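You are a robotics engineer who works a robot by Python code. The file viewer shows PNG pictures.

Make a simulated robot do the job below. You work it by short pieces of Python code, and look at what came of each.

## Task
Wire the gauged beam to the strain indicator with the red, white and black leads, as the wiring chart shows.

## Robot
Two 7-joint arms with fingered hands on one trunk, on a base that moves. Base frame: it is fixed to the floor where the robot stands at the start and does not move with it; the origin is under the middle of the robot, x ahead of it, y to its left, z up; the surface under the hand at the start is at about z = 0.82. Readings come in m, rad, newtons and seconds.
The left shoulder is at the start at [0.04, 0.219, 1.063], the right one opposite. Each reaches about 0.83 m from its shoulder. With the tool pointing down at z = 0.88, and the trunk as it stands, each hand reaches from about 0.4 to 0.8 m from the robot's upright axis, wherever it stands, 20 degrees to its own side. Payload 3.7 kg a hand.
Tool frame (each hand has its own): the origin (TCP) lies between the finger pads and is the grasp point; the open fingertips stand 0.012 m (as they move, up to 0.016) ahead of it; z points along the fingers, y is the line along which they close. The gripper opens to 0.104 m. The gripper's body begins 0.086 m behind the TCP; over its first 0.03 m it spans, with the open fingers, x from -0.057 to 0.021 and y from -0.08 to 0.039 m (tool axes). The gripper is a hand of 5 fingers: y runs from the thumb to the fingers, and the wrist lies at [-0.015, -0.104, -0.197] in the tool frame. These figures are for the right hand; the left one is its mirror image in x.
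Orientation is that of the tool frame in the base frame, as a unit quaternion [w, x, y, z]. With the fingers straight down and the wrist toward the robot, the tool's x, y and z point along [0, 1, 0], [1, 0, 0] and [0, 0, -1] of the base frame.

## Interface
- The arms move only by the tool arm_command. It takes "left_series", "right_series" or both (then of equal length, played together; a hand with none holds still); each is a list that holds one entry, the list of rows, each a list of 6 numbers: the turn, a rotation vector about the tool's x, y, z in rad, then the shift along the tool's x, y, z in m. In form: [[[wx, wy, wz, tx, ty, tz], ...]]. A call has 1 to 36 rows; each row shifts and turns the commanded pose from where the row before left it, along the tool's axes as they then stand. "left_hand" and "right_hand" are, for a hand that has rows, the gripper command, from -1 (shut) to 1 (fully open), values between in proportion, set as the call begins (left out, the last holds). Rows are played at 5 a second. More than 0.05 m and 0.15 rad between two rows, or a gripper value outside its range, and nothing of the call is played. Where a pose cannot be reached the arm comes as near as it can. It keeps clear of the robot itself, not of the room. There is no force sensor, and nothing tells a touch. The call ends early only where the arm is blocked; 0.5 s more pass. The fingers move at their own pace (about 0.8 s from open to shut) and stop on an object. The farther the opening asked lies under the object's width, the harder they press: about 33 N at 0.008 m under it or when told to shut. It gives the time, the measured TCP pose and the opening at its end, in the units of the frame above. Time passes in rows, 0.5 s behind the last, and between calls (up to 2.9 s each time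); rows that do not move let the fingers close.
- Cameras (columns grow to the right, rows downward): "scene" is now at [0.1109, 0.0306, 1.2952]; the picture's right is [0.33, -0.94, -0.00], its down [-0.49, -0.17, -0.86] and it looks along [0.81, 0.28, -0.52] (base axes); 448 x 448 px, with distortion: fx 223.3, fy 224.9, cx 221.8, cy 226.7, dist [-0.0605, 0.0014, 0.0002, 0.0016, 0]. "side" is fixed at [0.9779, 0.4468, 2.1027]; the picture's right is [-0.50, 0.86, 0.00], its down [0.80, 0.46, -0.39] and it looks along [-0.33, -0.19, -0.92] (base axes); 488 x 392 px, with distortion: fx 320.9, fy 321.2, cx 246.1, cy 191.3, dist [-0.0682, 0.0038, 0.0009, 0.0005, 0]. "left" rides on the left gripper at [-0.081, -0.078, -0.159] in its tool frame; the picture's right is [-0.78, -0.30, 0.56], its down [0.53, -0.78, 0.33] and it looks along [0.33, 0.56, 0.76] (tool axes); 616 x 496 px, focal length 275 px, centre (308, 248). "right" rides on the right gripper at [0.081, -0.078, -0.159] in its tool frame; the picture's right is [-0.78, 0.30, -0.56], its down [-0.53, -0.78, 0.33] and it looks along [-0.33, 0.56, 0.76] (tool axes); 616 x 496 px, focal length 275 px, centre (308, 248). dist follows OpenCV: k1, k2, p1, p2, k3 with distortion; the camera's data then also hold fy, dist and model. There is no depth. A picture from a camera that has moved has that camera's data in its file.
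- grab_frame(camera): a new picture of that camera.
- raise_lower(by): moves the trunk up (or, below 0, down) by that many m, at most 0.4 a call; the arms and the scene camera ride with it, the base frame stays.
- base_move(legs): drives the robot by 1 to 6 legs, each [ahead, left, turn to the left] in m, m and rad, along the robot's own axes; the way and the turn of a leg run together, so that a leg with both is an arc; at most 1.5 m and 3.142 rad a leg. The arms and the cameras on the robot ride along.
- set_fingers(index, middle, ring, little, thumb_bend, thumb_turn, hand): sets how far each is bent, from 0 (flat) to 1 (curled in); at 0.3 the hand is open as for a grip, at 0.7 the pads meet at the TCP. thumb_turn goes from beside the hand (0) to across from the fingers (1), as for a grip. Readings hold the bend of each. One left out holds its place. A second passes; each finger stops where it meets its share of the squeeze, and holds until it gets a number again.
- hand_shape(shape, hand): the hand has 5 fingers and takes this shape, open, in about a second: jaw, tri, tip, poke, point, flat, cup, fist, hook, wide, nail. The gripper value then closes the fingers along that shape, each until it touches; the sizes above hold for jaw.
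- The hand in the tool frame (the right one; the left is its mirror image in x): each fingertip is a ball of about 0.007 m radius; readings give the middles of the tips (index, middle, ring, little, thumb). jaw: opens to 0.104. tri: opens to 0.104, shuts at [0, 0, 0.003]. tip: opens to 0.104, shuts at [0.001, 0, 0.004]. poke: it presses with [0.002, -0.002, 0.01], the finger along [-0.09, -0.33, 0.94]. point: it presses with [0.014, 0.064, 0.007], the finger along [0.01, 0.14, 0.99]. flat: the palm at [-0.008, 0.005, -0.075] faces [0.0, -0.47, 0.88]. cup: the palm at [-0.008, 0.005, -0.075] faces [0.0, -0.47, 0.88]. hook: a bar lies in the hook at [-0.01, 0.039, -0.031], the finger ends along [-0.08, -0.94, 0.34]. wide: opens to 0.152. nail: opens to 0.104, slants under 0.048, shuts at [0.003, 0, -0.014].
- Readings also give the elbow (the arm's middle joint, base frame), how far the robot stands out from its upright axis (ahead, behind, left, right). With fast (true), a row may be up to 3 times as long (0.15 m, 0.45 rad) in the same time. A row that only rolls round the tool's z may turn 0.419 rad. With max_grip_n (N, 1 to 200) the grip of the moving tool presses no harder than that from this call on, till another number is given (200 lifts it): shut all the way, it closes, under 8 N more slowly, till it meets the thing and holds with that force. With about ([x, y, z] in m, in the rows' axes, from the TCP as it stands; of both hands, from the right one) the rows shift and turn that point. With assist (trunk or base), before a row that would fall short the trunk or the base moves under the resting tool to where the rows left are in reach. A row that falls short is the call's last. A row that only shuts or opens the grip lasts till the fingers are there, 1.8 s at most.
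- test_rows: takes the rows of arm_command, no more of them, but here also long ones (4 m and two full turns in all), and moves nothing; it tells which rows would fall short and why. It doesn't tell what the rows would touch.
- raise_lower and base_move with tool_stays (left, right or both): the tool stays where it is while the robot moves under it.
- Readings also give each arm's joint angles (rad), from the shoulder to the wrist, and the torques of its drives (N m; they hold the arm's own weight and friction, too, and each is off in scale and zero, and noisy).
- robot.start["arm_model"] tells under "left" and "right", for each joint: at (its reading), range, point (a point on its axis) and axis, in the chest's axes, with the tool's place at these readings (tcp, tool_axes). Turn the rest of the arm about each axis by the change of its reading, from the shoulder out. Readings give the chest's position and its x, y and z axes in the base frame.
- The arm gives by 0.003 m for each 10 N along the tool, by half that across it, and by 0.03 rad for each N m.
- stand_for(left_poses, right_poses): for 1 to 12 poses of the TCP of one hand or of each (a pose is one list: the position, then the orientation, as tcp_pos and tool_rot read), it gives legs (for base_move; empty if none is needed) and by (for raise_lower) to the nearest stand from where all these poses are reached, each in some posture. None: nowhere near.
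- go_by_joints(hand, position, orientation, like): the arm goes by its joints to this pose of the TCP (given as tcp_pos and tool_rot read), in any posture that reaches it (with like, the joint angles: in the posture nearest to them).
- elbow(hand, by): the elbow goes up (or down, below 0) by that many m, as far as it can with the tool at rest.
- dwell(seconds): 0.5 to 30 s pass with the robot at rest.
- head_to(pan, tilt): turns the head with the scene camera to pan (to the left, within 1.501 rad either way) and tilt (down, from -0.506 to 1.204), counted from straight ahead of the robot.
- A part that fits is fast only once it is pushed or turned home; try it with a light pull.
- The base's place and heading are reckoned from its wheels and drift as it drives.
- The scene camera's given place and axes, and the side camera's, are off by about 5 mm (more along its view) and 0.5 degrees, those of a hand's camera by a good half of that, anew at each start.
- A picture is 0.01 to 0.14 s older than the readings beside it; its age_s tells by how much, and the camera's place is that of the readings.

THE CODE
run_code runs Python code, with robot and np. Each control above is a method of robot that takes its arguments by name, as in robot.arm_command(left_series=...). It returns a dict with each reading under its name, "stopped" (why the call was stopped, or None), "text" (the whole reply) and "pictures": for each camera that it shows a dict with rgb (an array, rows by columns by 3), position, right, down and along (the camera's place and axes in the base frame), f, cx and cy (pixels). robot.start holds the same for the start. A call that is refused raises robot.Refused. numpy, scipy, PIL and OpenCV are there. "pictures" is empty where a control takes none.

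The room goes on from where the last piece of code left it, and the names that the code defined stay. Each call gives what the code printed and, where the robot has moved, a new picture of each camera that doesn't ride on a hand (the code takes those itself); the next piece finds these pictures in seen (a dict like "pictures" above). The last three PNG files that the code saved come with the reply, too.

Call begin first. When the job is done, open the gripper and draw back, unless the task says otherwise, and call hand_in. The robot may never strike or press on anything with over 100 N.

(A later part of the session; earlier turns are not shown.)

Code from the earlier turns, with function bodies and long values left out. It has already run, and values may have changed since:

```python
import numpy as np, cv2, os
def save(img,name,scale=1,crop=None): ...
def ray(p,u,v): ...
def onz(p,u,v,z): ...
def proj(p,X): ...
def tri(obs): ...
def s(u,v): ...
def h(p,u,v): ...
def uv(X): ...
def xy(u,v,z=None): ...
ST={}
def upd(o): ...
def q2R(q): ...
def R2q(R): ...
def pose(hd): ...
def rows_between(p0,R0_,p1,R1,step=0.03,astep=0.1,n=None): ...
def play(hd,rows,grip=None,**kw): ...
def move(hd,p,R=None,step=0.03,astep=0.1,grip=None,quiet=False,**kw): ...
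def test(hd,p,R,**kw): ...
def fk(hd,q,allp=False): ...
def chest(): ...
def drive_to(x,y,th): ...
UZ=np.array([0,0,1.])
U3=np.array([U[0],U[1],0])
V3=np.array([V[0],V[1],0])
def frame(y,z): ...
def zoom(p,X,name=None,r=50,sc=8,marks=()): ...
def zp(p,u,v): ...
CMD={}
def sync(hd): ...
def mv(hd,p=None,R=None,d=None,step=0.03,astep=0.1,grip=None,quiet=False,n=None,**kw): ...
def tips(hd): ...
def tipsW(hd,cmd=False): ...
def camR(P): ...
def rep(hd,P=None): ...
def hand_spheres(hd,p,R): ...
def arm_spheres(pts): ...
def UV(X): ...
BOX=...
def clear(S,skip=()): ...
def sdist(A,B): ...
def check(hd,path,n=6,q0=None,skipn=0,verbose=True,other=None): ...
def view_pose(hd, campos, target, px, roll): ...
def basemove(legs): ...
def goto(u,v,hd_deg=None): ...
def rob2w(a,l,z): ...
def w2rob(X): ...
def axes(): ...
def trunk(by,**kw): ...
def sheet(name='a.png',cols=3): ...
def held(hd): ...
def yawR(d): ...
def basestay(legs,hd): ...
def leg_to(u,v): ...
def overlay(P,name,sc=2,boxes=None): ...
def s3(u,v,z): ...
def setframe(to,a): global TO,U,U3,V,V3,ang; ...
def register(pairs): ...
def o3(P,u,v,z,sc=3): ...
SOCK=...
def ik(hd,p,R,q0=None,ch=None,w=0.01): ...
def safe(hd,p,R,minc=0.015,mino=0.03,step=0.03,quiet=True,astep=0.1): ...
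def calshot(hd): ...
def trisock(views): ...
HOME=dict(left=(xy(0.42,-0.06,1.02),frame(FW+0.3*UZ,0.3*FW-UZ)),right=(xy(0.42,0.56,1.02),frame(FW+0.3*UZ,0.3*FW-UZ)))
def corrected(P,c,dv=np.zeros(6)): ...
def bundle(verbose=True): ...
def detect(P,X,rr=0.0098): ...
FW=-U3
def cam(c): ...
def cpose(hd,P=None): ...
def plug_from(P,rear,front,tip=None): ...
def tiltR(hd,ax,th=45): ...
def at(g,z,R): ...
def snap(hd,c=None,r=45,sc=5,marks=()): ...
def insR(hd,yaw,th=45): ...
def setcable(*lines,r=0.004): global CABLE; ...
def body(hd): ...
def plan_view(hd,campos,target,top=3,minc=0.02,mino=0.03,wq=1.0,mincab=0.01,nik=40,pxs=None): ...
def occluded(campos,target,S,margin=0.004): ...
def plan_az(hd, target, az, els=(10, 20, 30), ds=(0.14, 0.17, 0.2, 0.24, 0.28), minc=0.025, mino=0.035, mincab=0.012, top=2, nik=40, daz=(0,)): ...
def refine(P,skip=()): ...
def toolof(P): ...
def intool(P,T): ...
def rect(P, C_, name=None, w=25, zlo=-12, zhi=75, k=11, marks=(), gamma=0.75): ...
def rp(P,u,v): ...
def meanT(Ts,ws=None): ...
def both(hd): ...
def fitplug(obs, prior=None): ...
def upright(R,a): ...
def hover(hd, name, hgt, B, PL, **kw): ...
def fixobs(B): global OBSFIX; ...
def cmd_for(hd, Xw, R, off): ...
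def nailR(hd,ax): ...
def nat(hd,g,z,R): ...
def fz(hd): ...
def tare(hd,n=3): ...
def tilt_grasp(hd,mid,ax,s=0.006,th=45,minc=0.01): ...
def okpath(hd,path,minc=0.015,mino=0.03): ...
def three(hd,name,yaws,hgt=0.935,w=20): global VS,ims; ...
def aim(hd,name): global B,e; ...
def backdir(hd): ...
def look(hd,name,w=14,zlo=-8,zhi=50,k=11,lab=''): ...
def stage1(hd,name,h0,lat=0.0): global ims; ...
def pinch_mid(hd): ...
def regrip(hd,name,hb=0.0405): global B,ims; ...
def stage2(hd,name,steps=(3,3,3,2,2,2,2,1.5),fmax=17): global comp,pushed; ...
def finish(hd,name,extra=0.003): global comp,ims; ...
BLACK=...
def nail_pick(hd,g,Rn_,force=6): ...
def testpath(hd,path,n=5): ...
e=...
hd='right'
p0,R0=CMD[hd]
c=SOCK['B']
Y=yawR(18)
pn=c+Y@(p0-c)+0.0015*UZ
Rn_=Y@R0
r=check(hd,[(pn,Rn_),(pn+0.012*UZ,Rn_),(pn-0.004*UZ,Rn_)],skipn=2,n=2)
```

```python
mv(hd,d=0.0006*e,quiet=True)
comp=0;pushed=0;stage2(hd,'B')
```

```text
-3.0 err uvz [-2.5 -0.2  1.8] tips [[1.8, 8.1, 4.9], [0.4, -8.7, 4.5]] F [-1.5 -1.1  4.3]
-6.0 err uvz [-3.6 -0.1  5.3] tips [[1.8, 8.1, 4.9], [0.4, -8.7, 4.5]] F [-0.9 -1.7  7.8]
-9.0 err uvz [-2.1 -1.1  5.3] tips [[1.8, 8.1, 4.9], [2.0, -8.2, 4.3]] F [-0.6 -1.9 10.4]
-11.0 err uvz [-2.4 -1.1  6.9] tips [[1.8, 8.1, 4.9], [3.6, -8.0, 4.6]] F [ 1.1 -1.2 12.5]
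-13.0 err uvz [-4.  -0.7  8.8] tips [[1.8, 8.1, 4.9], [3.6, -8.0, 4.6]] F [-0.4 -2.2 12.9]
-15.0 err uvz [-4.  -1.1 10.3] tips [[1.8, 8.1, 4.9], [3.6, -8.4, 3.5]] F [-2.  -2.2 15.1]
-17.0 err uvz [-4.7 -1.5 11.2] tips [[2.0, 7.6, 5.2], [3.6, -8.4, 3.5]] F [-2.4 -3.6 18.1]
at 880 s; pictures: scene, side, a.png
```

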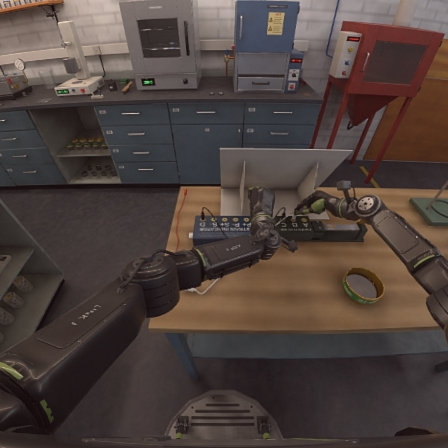

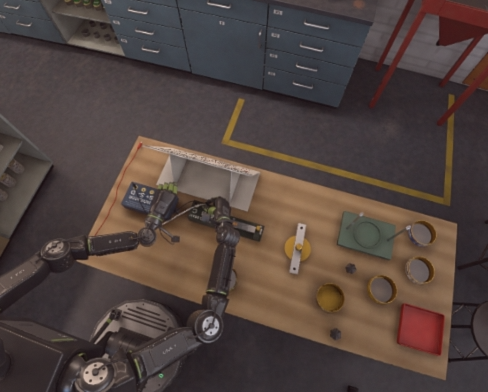

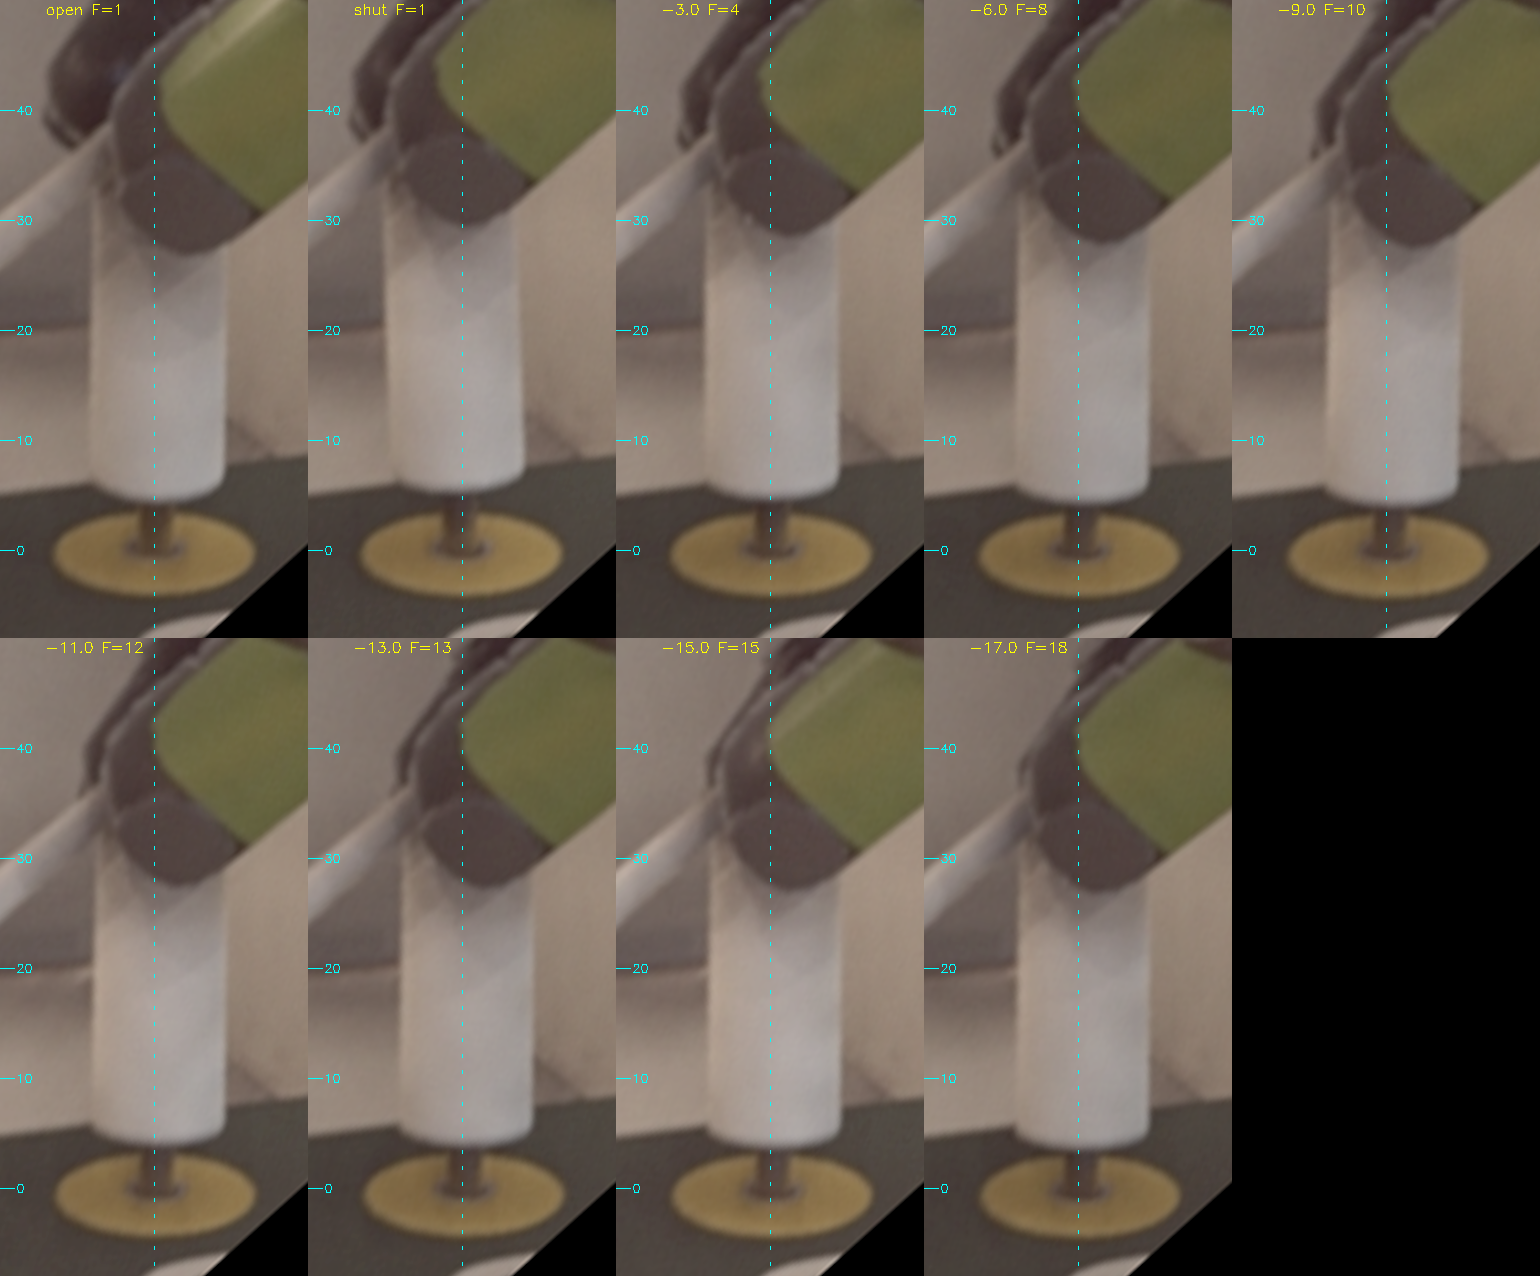

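```python
ims=[]
mv(hd,d=-0.0008*V3-0.0004*U3,quiet=True); f=look(hd,'B',lab='ease')
for i in range(4):
    mv(hd,d=-0.0015*UZ+0.0004*backdir(hd),quiet=True); pushed+=1.5; comp+=0.0004
    f2=look(hd,'B',lab='-%.1f'%pushed)
    if f2[2]<f[2]-2.5 or f2[2]>24: break
    f=f2
sheet(cols=5)
```

```text
ease err uvz [-4.6 -1.3 11.1] tips [[2.0, 7.6, 5.2], [3.6, -8.4, 3.5]] F [-0.9 -1.8 17.4]
-18.5 err uvz [-4.6 -1.4 12.4] tips [[2.1, 7.3, 3.4], [5.7, -8.9, 4.0]] F [-1.9 -2.4 19.7]
-20.0 err uvz [-4.9 -1.6 13.6] tips [[2.1, 7.3, 3.4], [5.7, -8.9, 4.0]] F [-1.3 -3.  21.8]
-21.5 err uvz [-5.2 -2.2 14.5] tips [[2.1, 7.3, 3.4], [5.7, -8.9, 4.0]] F [-0.3 -3.2 23.8]
-23.0 err uvz [-5.5 -2.5 15.8] tips [[2.1, 7.3, 3.4], [6.5, -9.6, 3.4]] F [-0.4 -3.5 24.3]
at 884 s; pictures: scene, side, a.png
```

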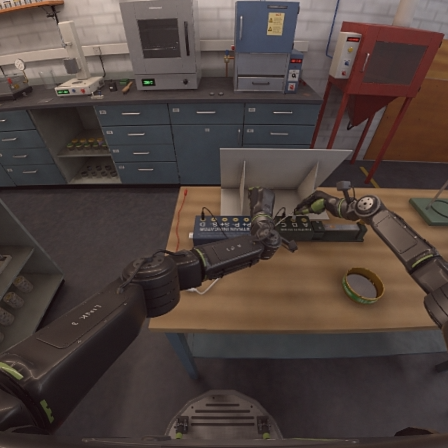

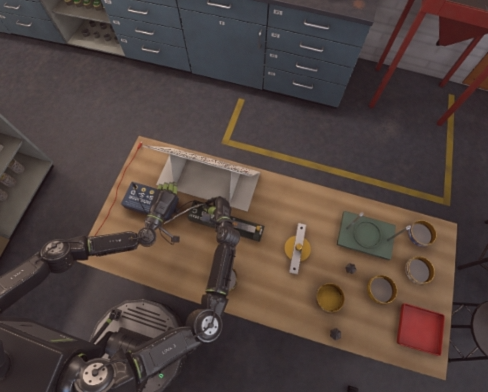

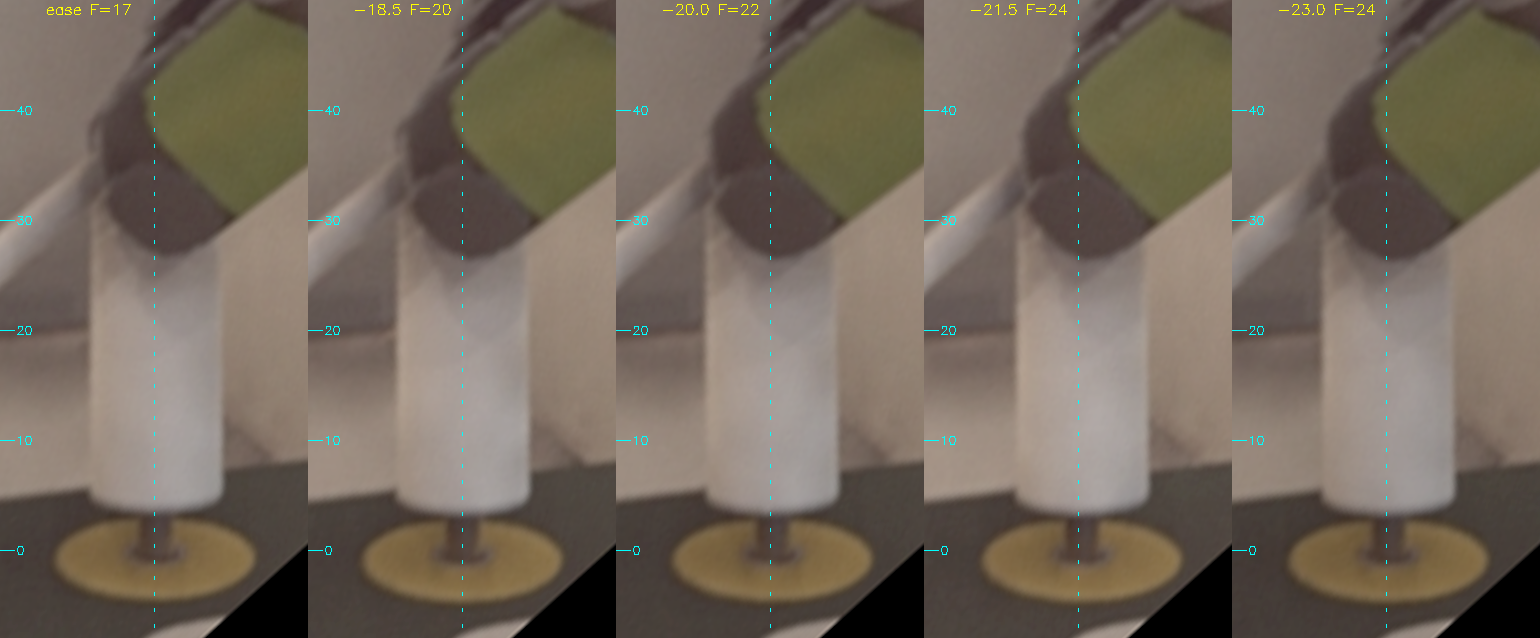

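```python
L1=cam('left'); R1=cam('right')
print(np.round(tips(hd)*1000,1), ST['right_joint angles'])
p,R=pose(hd); print('tips uvz',np.round([uv(p+R@t) for t in tips(hd)],4))
ims=[]
for i in range(4):
    f=fz(hd)
    if f[2]<2: break
    dz=min(f[2],10)/1500; c_=comp*min(1,dz*1500/f[2]); mv(hd,d=dz*UZ-c_*backdir(hd),step=0.003,quiet=True); comp-=c_; pushed-=dz*1000
    look(hd,'B',lab='-%.1f'%pushed)
sheet(cols=4)
save(L1,'b.png',4,(360,0,616,240)); save(R1,'c.png',3,(150,170,500,420))
```

```text
[[  2.1   7.3   3.4]
 [ -9.1  -2.8 -57.4]
 [-24.9  -3.5 -65.5]
 [-36.1  -6.  -71. ]
 [  6.5  -9.6   3.4]] [0.913, 0.702, -0.866, 0.969, 1.759, -0.66, 0.143]
tips uvz [[0.2419 0.4423 0.9053]
 [0.2597 0.4924 0.9386]
 [0.2624 0.5089 0.9326]
 [0.2662 0.5202 0.9282]
 [0.2584 0.4371 0.908 ]]
-16.3 err uvz [-5.3 -0.3 11.2] tips [[2.1, 7.3, 3.4], [5.6, -8.4, 3.6]] F [-0.8 -0.9 16.1]
-9.7 err uvz [-3.9  0.3  4.2] tips [[1.3, 7.0, 4.4], [4.7, -8.3, 3.3]] F [1.  0.5 8.7]
-3.8 err uvz [-3.6  0.7  0.8] tips [[1.3, 7.0, 4.4], [3.0, -7.9, 4.1]] F [1.2 1.3 2.2]
-2.4 err uvz [-3.7  0.5 -0.2] tips [[1.3, 7.0, 4.4], [1.0, -7.5, 4.8]] F [ 0.3  0.9 -0.7]
at 888 s; pictures: scene, side, a.png, b.png, c.png
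```

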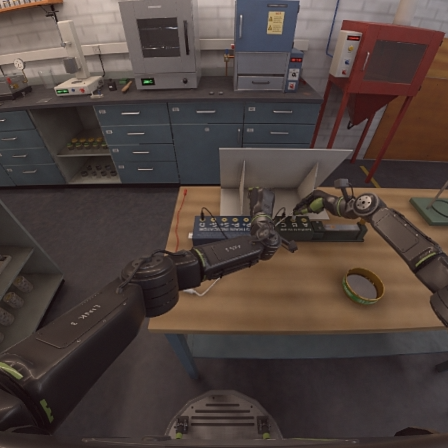

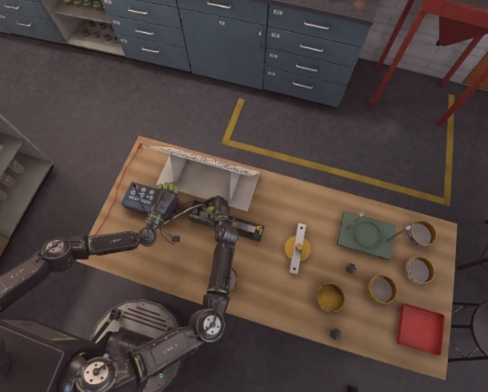

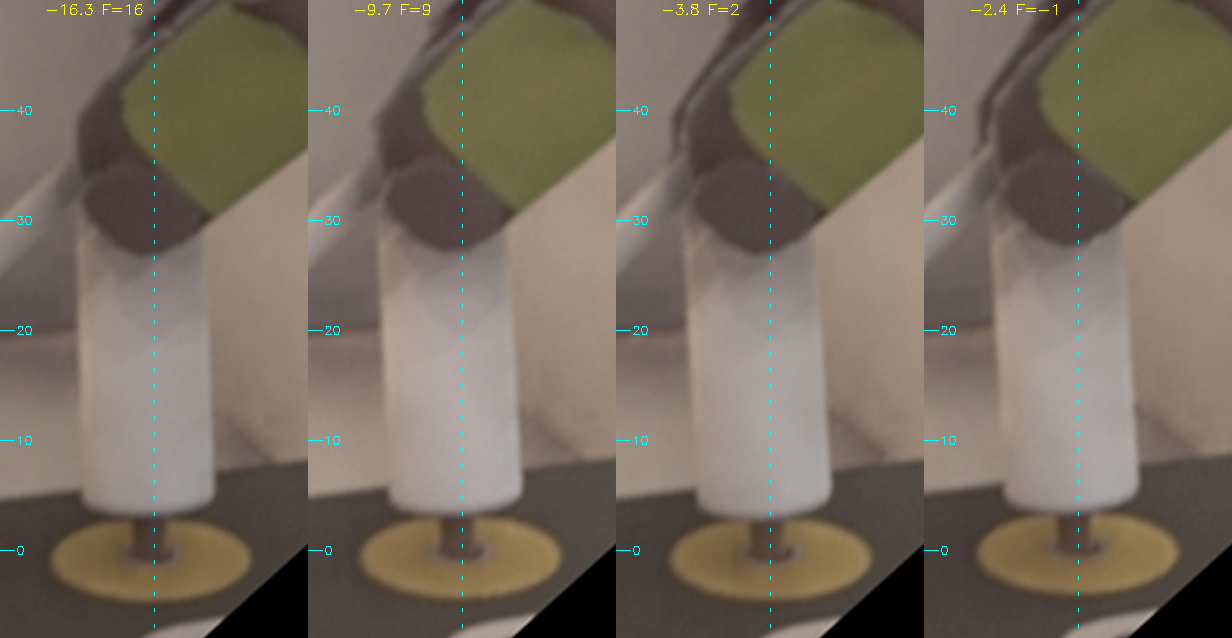

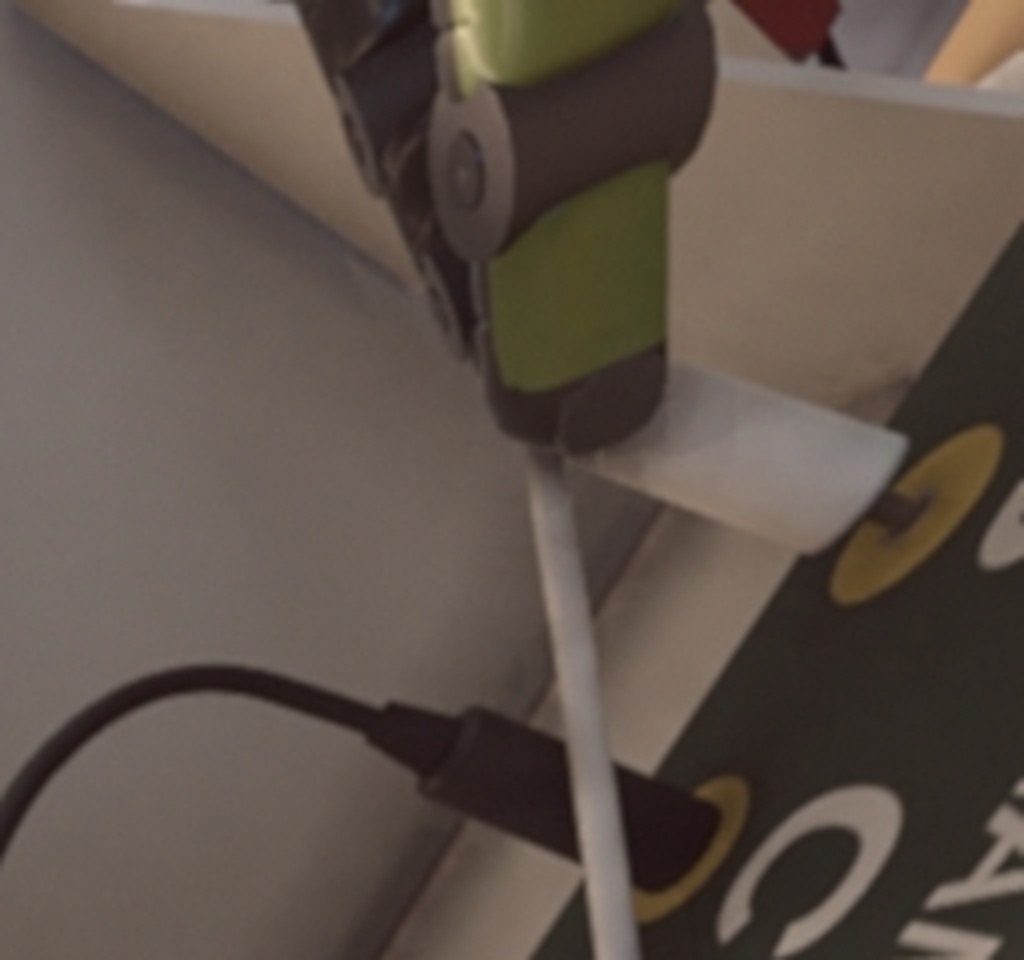

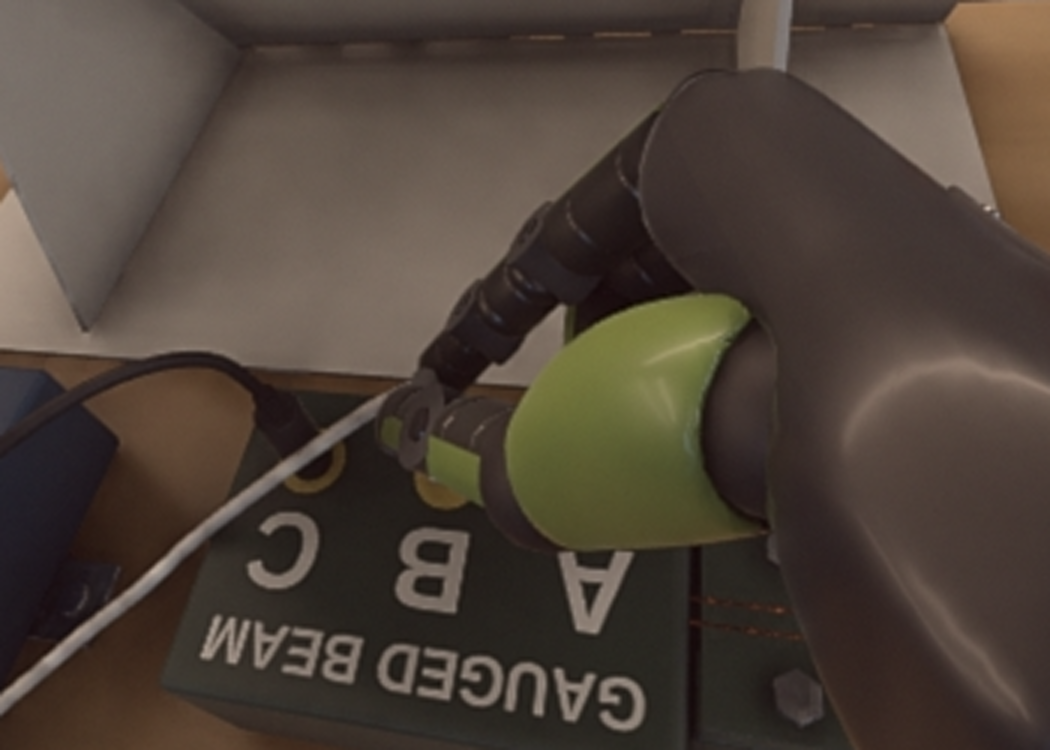

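```python
for i in range(2):
    B=both(hd); p,R=B['T']; print('pinch - socket',np.round((uv(p+R@pinch_mid(hd))-uv(SOCK['B']))*1000,1),' reading',np.round((uv(pose(hd)[0]+pose(hd)[1]@pinch_mid(hd))-uv(SOCK['B']))*1000,1))
rect(B,SOCK['B'],'a.png',w=25,zhi=55,k=14,marks=[p+R@tips(hd)[0],p+R@tips(hd)[4]])
```

```text
  refine right [-0.4  0.4 -0.4] {'P-': [0.1, -0.1], 'P+': [-0.0, 0.1]}
  refine left [-0.6  0.3  0.8] {'P-': [-0.1, -0.0], 'P+': [0.1, -0.0]}
  tool-cmd (u,v,z) mm [-2.8  0.3 -0.8] [-0.08 -0.12 -0.23] tips [[1.3, 7.0, 4.4], [1.0, -7.5, 4.8]]
pinch - socket [-2.2  0.1 38.3]  reading [-3.1  0.3 38.9]
  refine right [-0.4  0.4 -0.4] {'P-': [0.1, -0.1], 'P+': [-0.0, 0.1]}
  refine left [-0.6  0.2  0.8] {'P-': [-0.1, -0.0], 'P+': [0.1, -0.0]}
  tool-cmd (u,v,z) mm [-2.8  0.3 -0.8] [-0.08 -0.12 -0.23] tips [[1.3, 7.0, 4.4], [1.0, -7.5, 4.8]]
pinch - socket [-2.2  0.1 38.3]  reading [-3.1  0.3 38.9]
at 888 s; pictures: a.png
```

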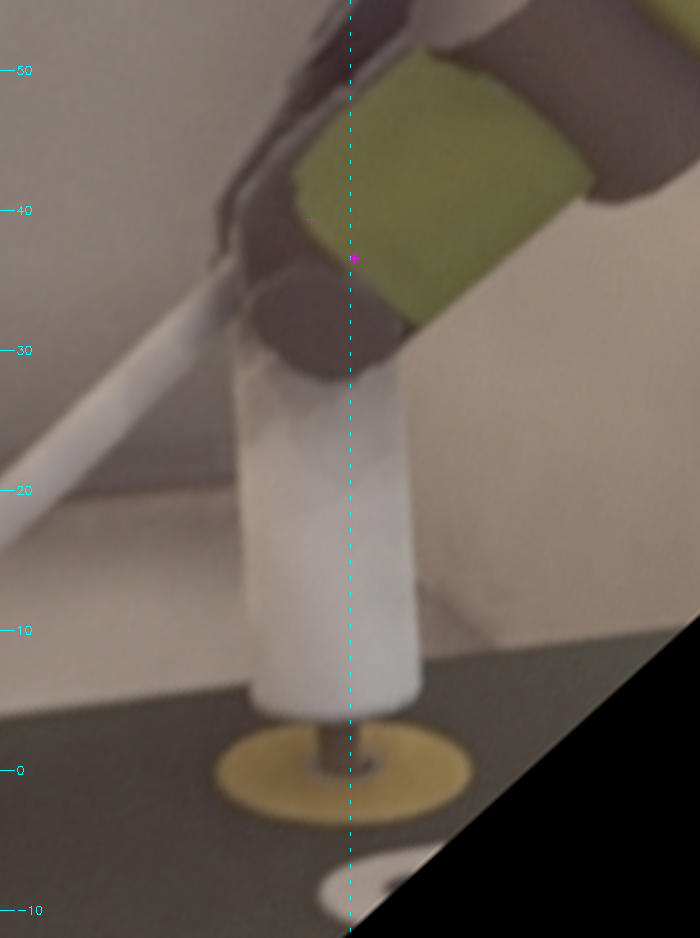

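```python
def pmid(hd):
    B=both(hd); p,R=B['T']; t=tips(hd); return B,(uv(p+R@((t[0]+t[4])/2))-uv(SOCK[NAME]))*1000
NAME='B'
ims=[]
mv(hd,d=0.0026*U3+0.001*V3,quiet=True); B,d=pmid(hd); fixobs(B); print(np.round(d,1)); look(hd,'B',lab='ctr'); comp=0; pushed=0
for dz in (3,3,3,2,2,2):
    mv(hd,d=-dz/1000*UZ,quiet=True); pushed+=dz; f=fz(hd); c_=0.00026*max(f[2],0)
    mv(hd,d=(c_-comp)*(backdir(hd)+0.25*U3),quiet=True); comp=c_
    B,d=pmid(hd); fixobs(B); print('   pinch',np.round(d,1)); f=look(hd,'B',lab='-%.1f'%pushed)
    if f[2]>17: break
sheet(cols=4)
```

```text
refine right [-0.6  0.2 -0.3] {'P-': [0.1, -0.0], 'P+': [-0.0, 0.0]}
  refine left [-0.7  0.3  0.7] {'P+': [-0.0, -0.0]}
  tool-cmd (u,v,z) mm [-2.5 -0.8 -0.7] [-0.34 -0.12 -0.28] tips [[1.2, 8.7, 4.9], [1.0, -7.5, 4.8]]
[-0.8 -0.6 37.6]
ctr err uvz [-3.2 -1.5  0.1] tips [[1.2, 8.7, 4.9], [1.0, -7.5, 4.8]] F [-1.8 -0.2 -0.9]
  refine right [ 0.  -0.3  0.2] {'P-': [0.1, -0.1], 'P+': [-0.1, 0.0]}
  refine left [-0.5  0.4  0.8] {'P-': [-0.1, 0.0], 'P+': [0.1, -0.1]}
  tool-cmd (u,v,z) mm [-3.6 -0.7  2.6] [-0.52  0.05 -0.22] tips [[1.2, 8.7, 4.9], [1.2, -7.9, 4.3]]
   pinch [-1.2  0.8 38.1]
-3.0 err uvz [-3.7 -1.1  2.3] tips [[1.2, 8.7, 4.9], [1.2, -7.9, 4.3]] F [-0.7 -0.8  4.1]
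  refine right [ 0.   0.  -0.1] {'P-': [0.0, -0.0], 'P+': [-0.0, 0.0]}
  refine left [-0.5  0.3  0.8] {'P-': [-0.1, -0.0], 'P+': [0.1, -0.0]}
  tool-cmd (u,v,z) mm [-3.3 -1.3  5. ] [-0.61  0.06 -0.37] tips [[1.2, 8.7, 4.9], [1.9, -8.4, 3.6]]
   pinch [-0.6  0.5 38. ]
-6.0 err uvz [-3.5 -1.4  4.9] tips [[1.2, 8.7, 4.9], [1.9, -8.4, 3.6]] F [-0.9 -0.9  6.9]
  refine right [-0.2 -0.2  0.2] {'P-': [0.0, -0.1], 'P+': [-0.0, 0.1]}
  refine left [-0.6  0.2  0.8] {'P-': [-0.1, -0.1], 'P+': [0.0, 0.0]}
  tool-cmd (u,v,z) mm [-4.5 -1.5  6.3] [-0.8   0.11 -0.31] tips [[1.2, 8.7, 4.9], [1.9, -8.4, 3.6]]
   pinch [-1.4  1.2 36.3]
-9.0 err uvz [-4.8 -1.4  7. ] tips [[1.2, 8.7, 4.9], [1.9, -8.4, 3.6]] F [-1.3 -1.5  9.2]
  refine right [-0.7  0.4 -0.5] {'P-': [0.1, -0.1], 'P+': [-0.1, 0.0]}
  refine left [-0.5  0.3  0.8] {'P-': [-0.1, 0.0], 'P+': [0.1, -0.1]}
  tool-cmd (u,v,z) mm [-3.8 -1.4  8.3] [-0.93  0.32 -0.32] tips [[1.2, 8.7, 4.9], [1.9, -8.4, 3.6]]
   pinch [-0.4  1.9 36.3]
-11.0 err uvz [-5.  -2.2  8.2] tips [[1.2, 8.7, 4.9], [1.9, -8.4, 3.6]] F [-3.1 -1.3 10.9]
  refine right [ 0.2 -0.3  0.2] {'P-': [0.1, -0.0], 'P+': [-0.1, 0.0]}
  refine left [-0.6  0.2  0.7] {'P-': [-0.1, -0.0], 'P+': [0.0, -0.0]}
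  tool-cmd (u,v,z) mm [-3.1 -0.4  6.4] [-0.77  0.26 -0.37] tips [[1.2, 8.7, 4.9], [1.9, -8.4, 3.6]]
   pinch [-0.1  2.3 32.4]
-13.0 err uvz [-3.6 -0.6  5.4] tips [[1.2, 8.7, 4.9], [1.9, -8.4, 3.6]] F [-0.8 -0.   9.6]
  refine right [ 0.2 -0.2  0.2] {'P-': [0.0, -0.0], 'P+': [-0.1, 0.0]}
  refine left [-0.4  0.4  0.8] {'P-': [-0.1, 0.0], 'P+': [0.1, -0.1]}
  tool-cmd (u,v,z) mm [-3.6 -0.9  8.1] [-0.86  0.37 -0.35] tips [[1.2, 8.7, 4.9], [1.9, -8.4, 3.6]]
   pinch [-0.2  2.5 32.2]
-15.0 err uvz [-4.  -1.1  7.2] tips [[1.2, 8.7, 4.9], [1.9, -8.4, 3.6]] F [-1.3 -1.7 12.1]
at 894 s; pictures: scene, side, a.png
```

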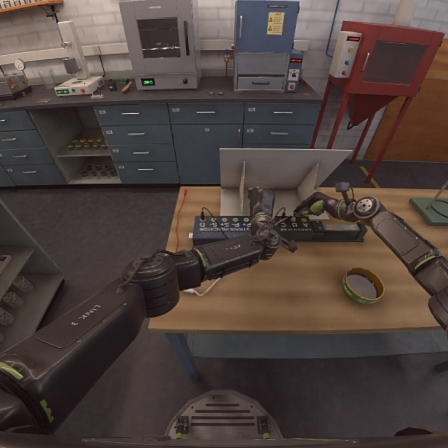

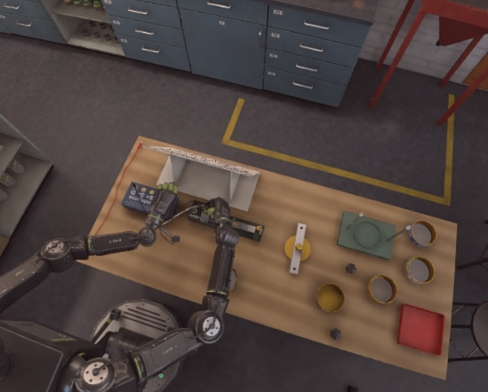

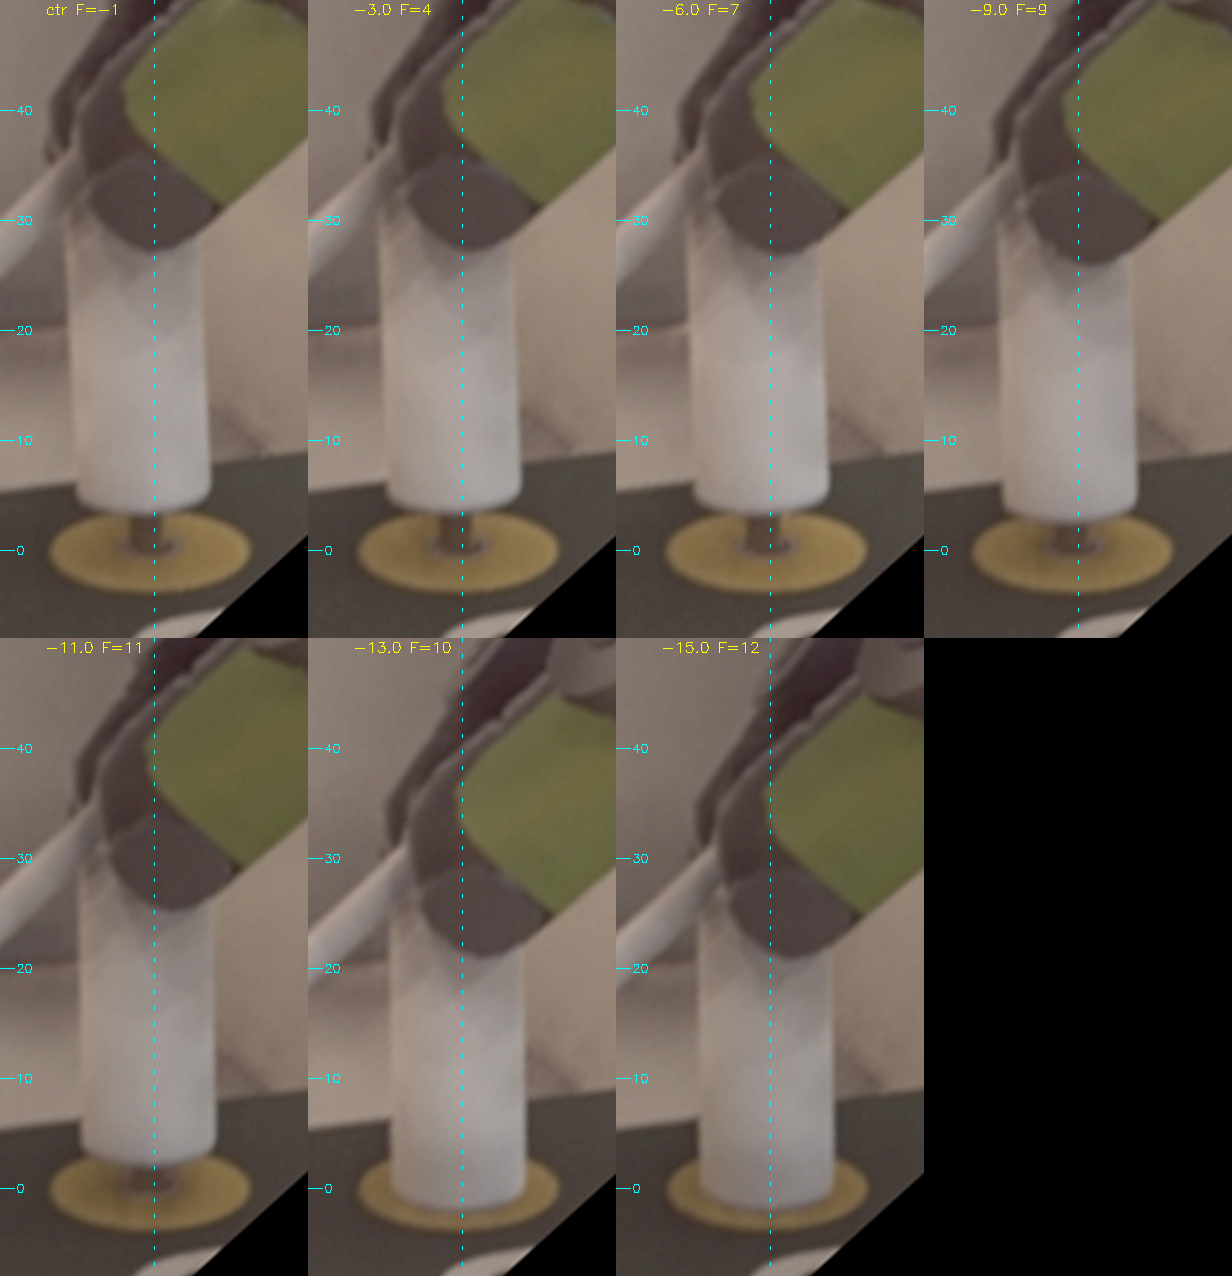

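```python
finish(hd,'B')
```

```text
firm err uvz [-4.6 -2.3 11.5] tips [[2.0, 7.5, 6.0], [3.0, -8.7, 4.3]] F [-2.4 -2.2 16. ]
pull err uvz [-2.6  0.3 -1.5] tips [[1.6, 7.8, 5.2], [1.6, -7.0, 4.1]] F [-3.1  0.6 -1.9]
press err uvz [-4.1 -1.   6.5] tips [[0.9, 6.6, 4.8], [2.4, -7.3, 4.0]] F [-2.1 -0.3 10.8]
free err uvz [-1.1 -0.   0.8] tips [[-0.9, 18.3, 4.1], [-0.2, -18.7, 1.7]] F [0.4 0.3 0.3]
at 901 s; pictures: scene, side, a.png
```

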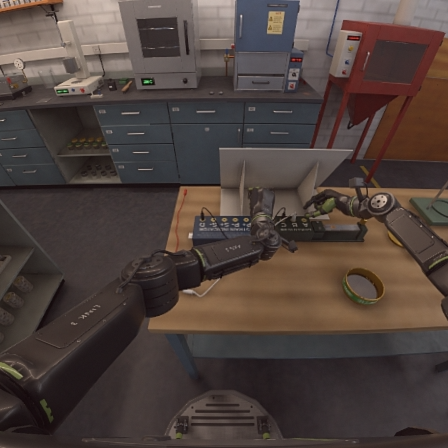

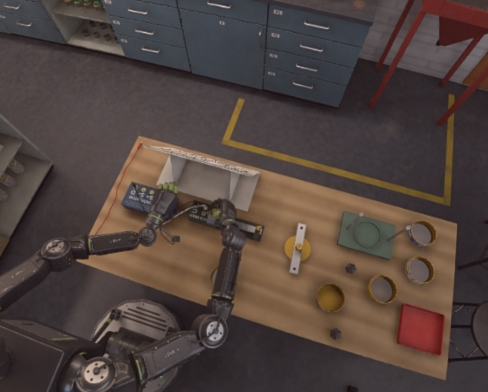

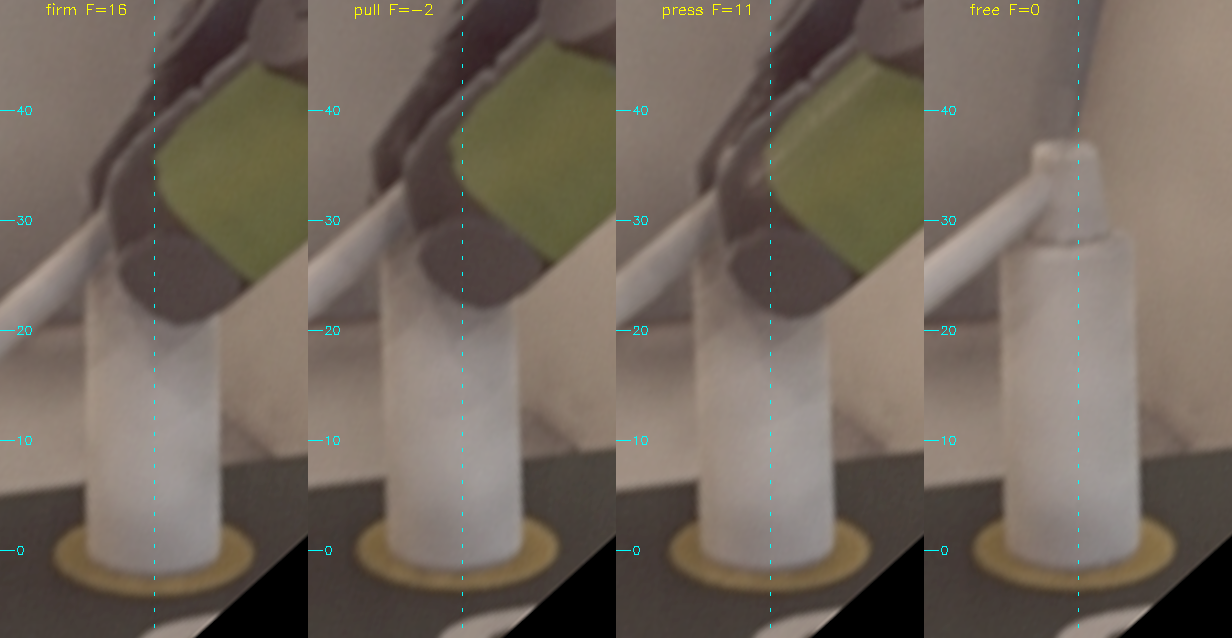

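```python
WHITE=[(0.256,0.435,0.905),(0.30,0.37,0.875),(0.385,0.27,0.83),(0.44,0.185,0.825),(0.49,0.14,0.823),(0.485,0.09,0.826)]
setcable(BLACK,WHITE)
mv('right',d=0.05*UZ+0.03*U3,step=0.02,quiet=True); safe('right',*HOME['right'])
mv('left',d=0.07*UZ+0.03*U3,step=0.02,quiet=True)
K1=cam('left')
Rv=frame(FW,-UZ)
print(safe('left',xy(0.45,0.10,0.99),Rv)); K2=cam('left')
print(safe('left',xy(0.485,0.05,0.93),Rv)); K3=cam('left')
save(K1,'a.png',2); save(K2,'b.png',2); save(K3,'c.png',2)
```

```text
True
True
at 910 s; pictures: scene, side, a.png, b.png, c.png
```

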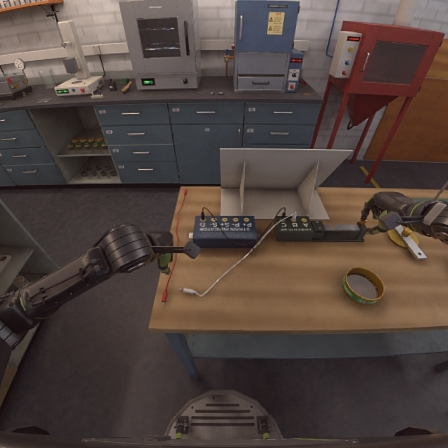

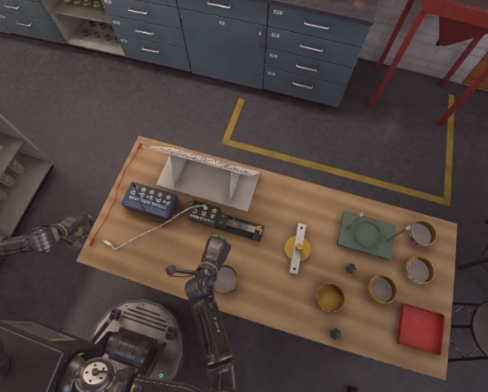

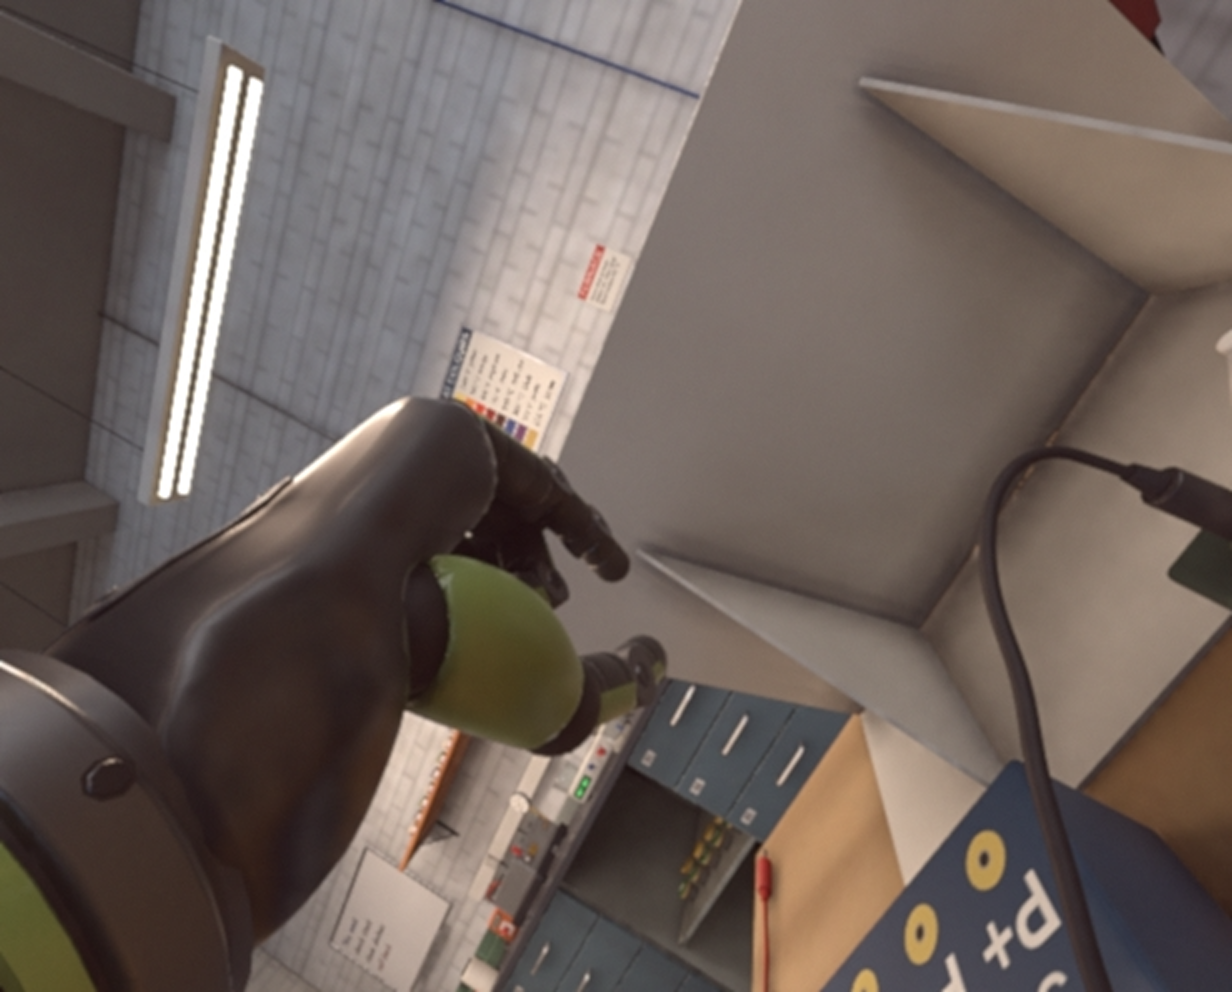

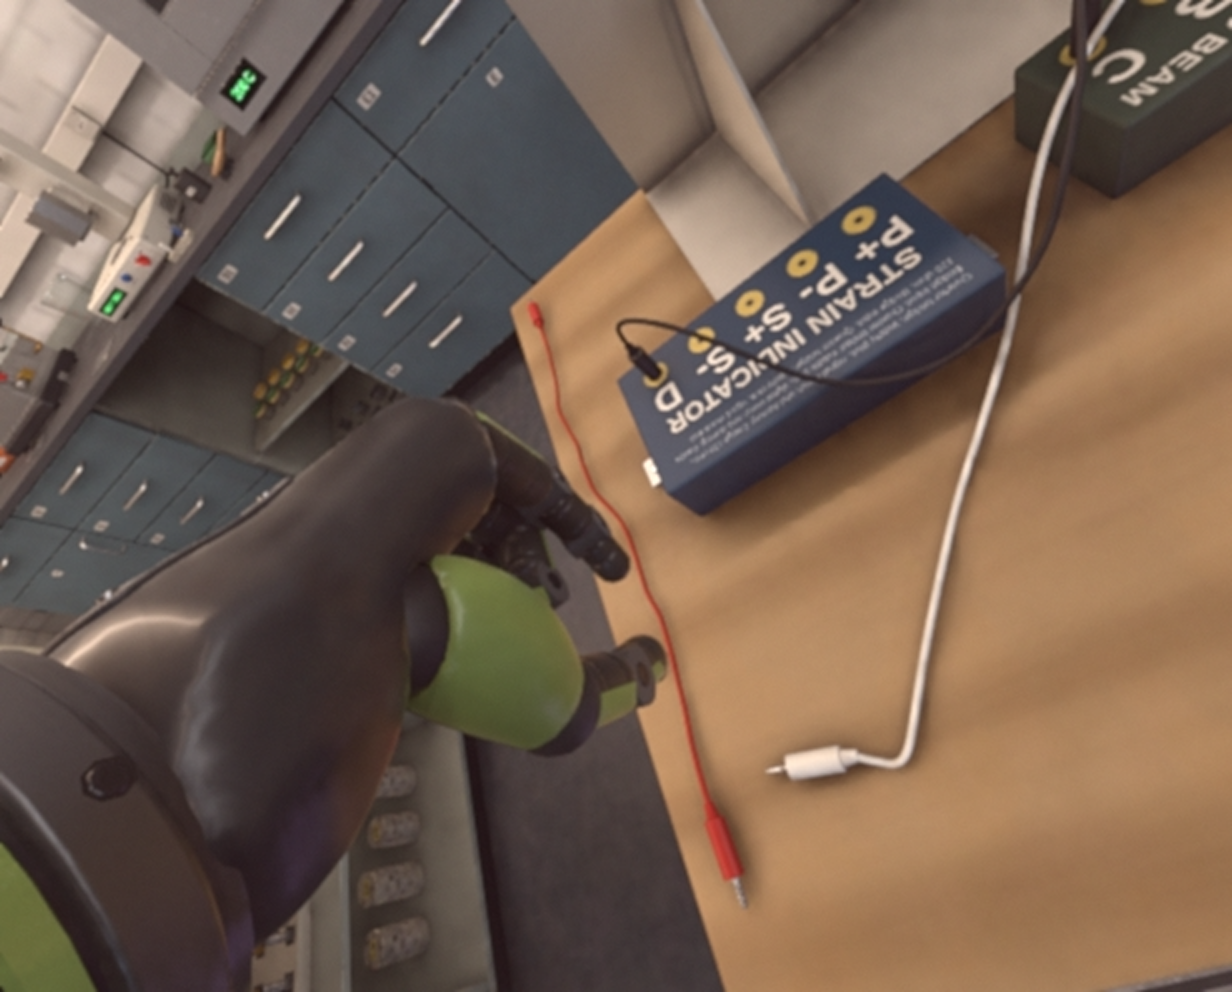

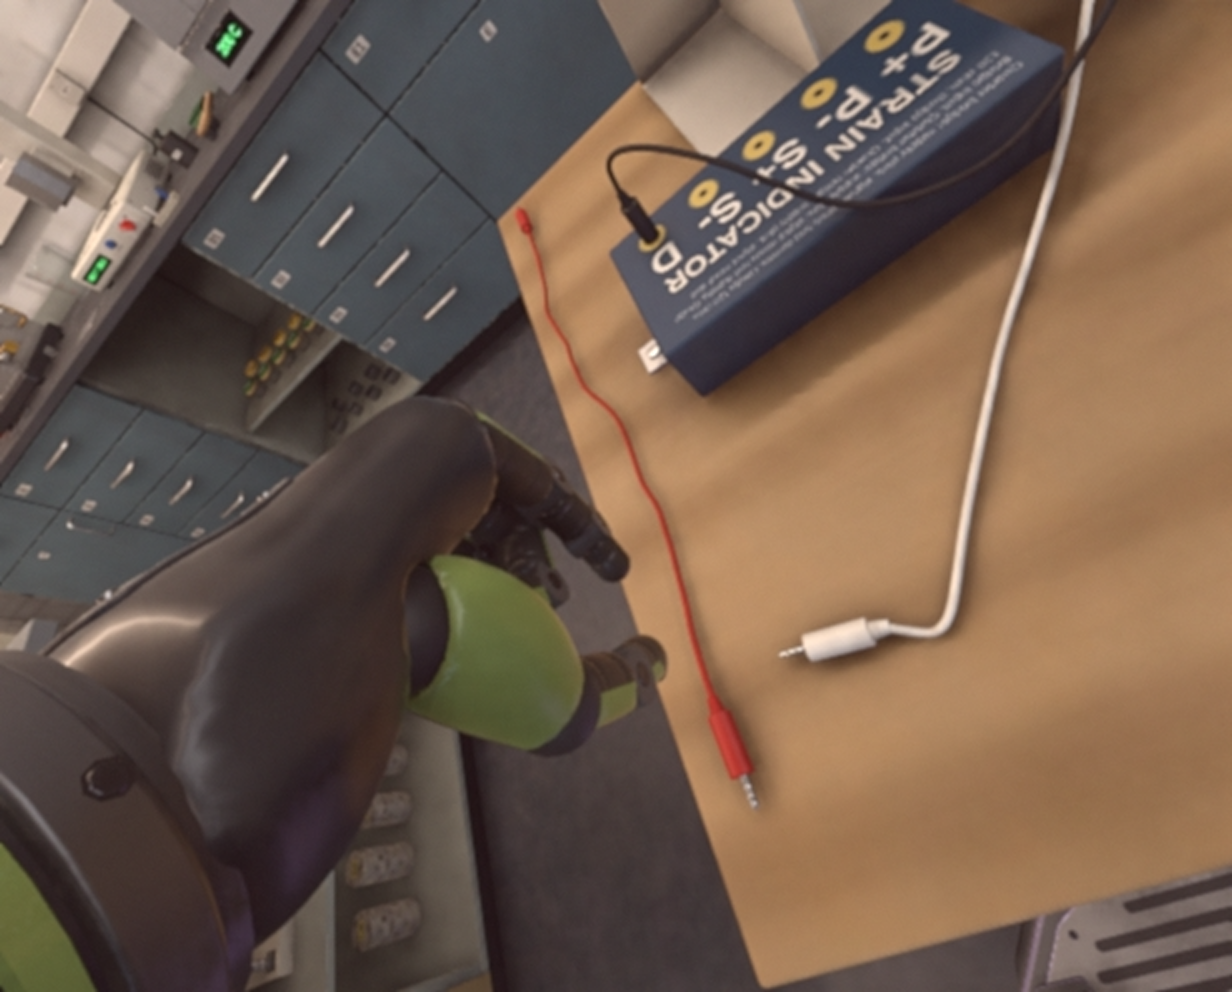

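```python
def segd(q,poly):
    poly=np.array(poly,float); a=poly[:-1]; b=poly[1:]; t=np.clip(((q-a)*(b-a)).sum(1)/((b-a)**2).sum(1),0,1)
    return np.linalg.norm(a+t[:,None]*(b-a)-q,axis=1).min()
def tricurve(P,pts,others,zr=(0.82,0.97)):
    out=[]
    for px in pts:
        best=None
        for z in np.arange(*zr,0.001):
            X=onz(P,px[0],px[1],z) if False else None
            d=P['along']+P['right']*(px[0]-P['cx'])/P['f']+P['down']*(px[1]-P['cy'])/P['f']; X=P['position']+d*(z-P['position'][2])/d[2]
            c=sum(min(segd(proj(Q,X),pl),25)**2 for Q,pl in others)
            if best is None or c<best[0]: best=(c,X)
        out.append(tuple(np.round(uv(best[1]),3))); print(np.round(uv(best[1]),3),'res %.1f'%np.sqrt(best[0]))
    return out
h=lambda L_:[((x+.5)/2-.5,(y+.5)/2-.5) for x,y in L_]
k2=h([(634,347),(620,328),(635,320),(680,330),(720,347),(760,364),(800,376),(850,383),(900,377),(950,357),(990,325),(1020,288),(1050,230),(1072,150),(1081,70),(1080,0)])
k3=h([(621,195),(610,165),(625,149),(670,152),(720,163),(770,181),(820,198),(865,205),(920,196),(980,167),(1030,125),(1075,65),(1113,0)])
k1=h([(1125,470),(1060,452),(1010,470),(990,520),(992,600),(1015,670),(1035,760),(1065,880),(1098,990),(1160,1200)])
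b1=tricurve(K2,k2[:12],[(K3,k3)]); b2=tricurve(K2,k2[11:],[(K1,k1)])
KR=cam('right'); save(KR,'a.png',2)
zoom(K3,(417,320),'b.png',r=45,sc=9)
```

```text
[0.305 0.137 0.949] res 0.1
[0.232 0.123 0.903] res 0.0
[0.259 0.139 0.923] res 0.1
[0.279 0.157 0.913] res 0.0
[0.302 0.171 0.906] res 0.1
[0.319 0.183 0.894] res 0.1
[0.33  0.197 0.878] res 0.0
[0.345 0.216 0.867] res 0.0
[0.358 0.236 0.866] res 0.0
[0.369 0.257 0.874] res 0.0
[0.375 0.273 0.89 ] res 0.1
[0.377 0.285 0.907] res 0.0
[0.325 0.321 0.82 ] res 25.0
[0.361 0.308 0.906] res 0.8
[0.344 0.328 0.92 ] res 1.1
[0.321 0.348 0.93 ] res 0.7
[0.296 0.364 0.937] res 0.1
b.png origin 372 275 scale 9
at 910 s; pictures: a.png, b.png
```

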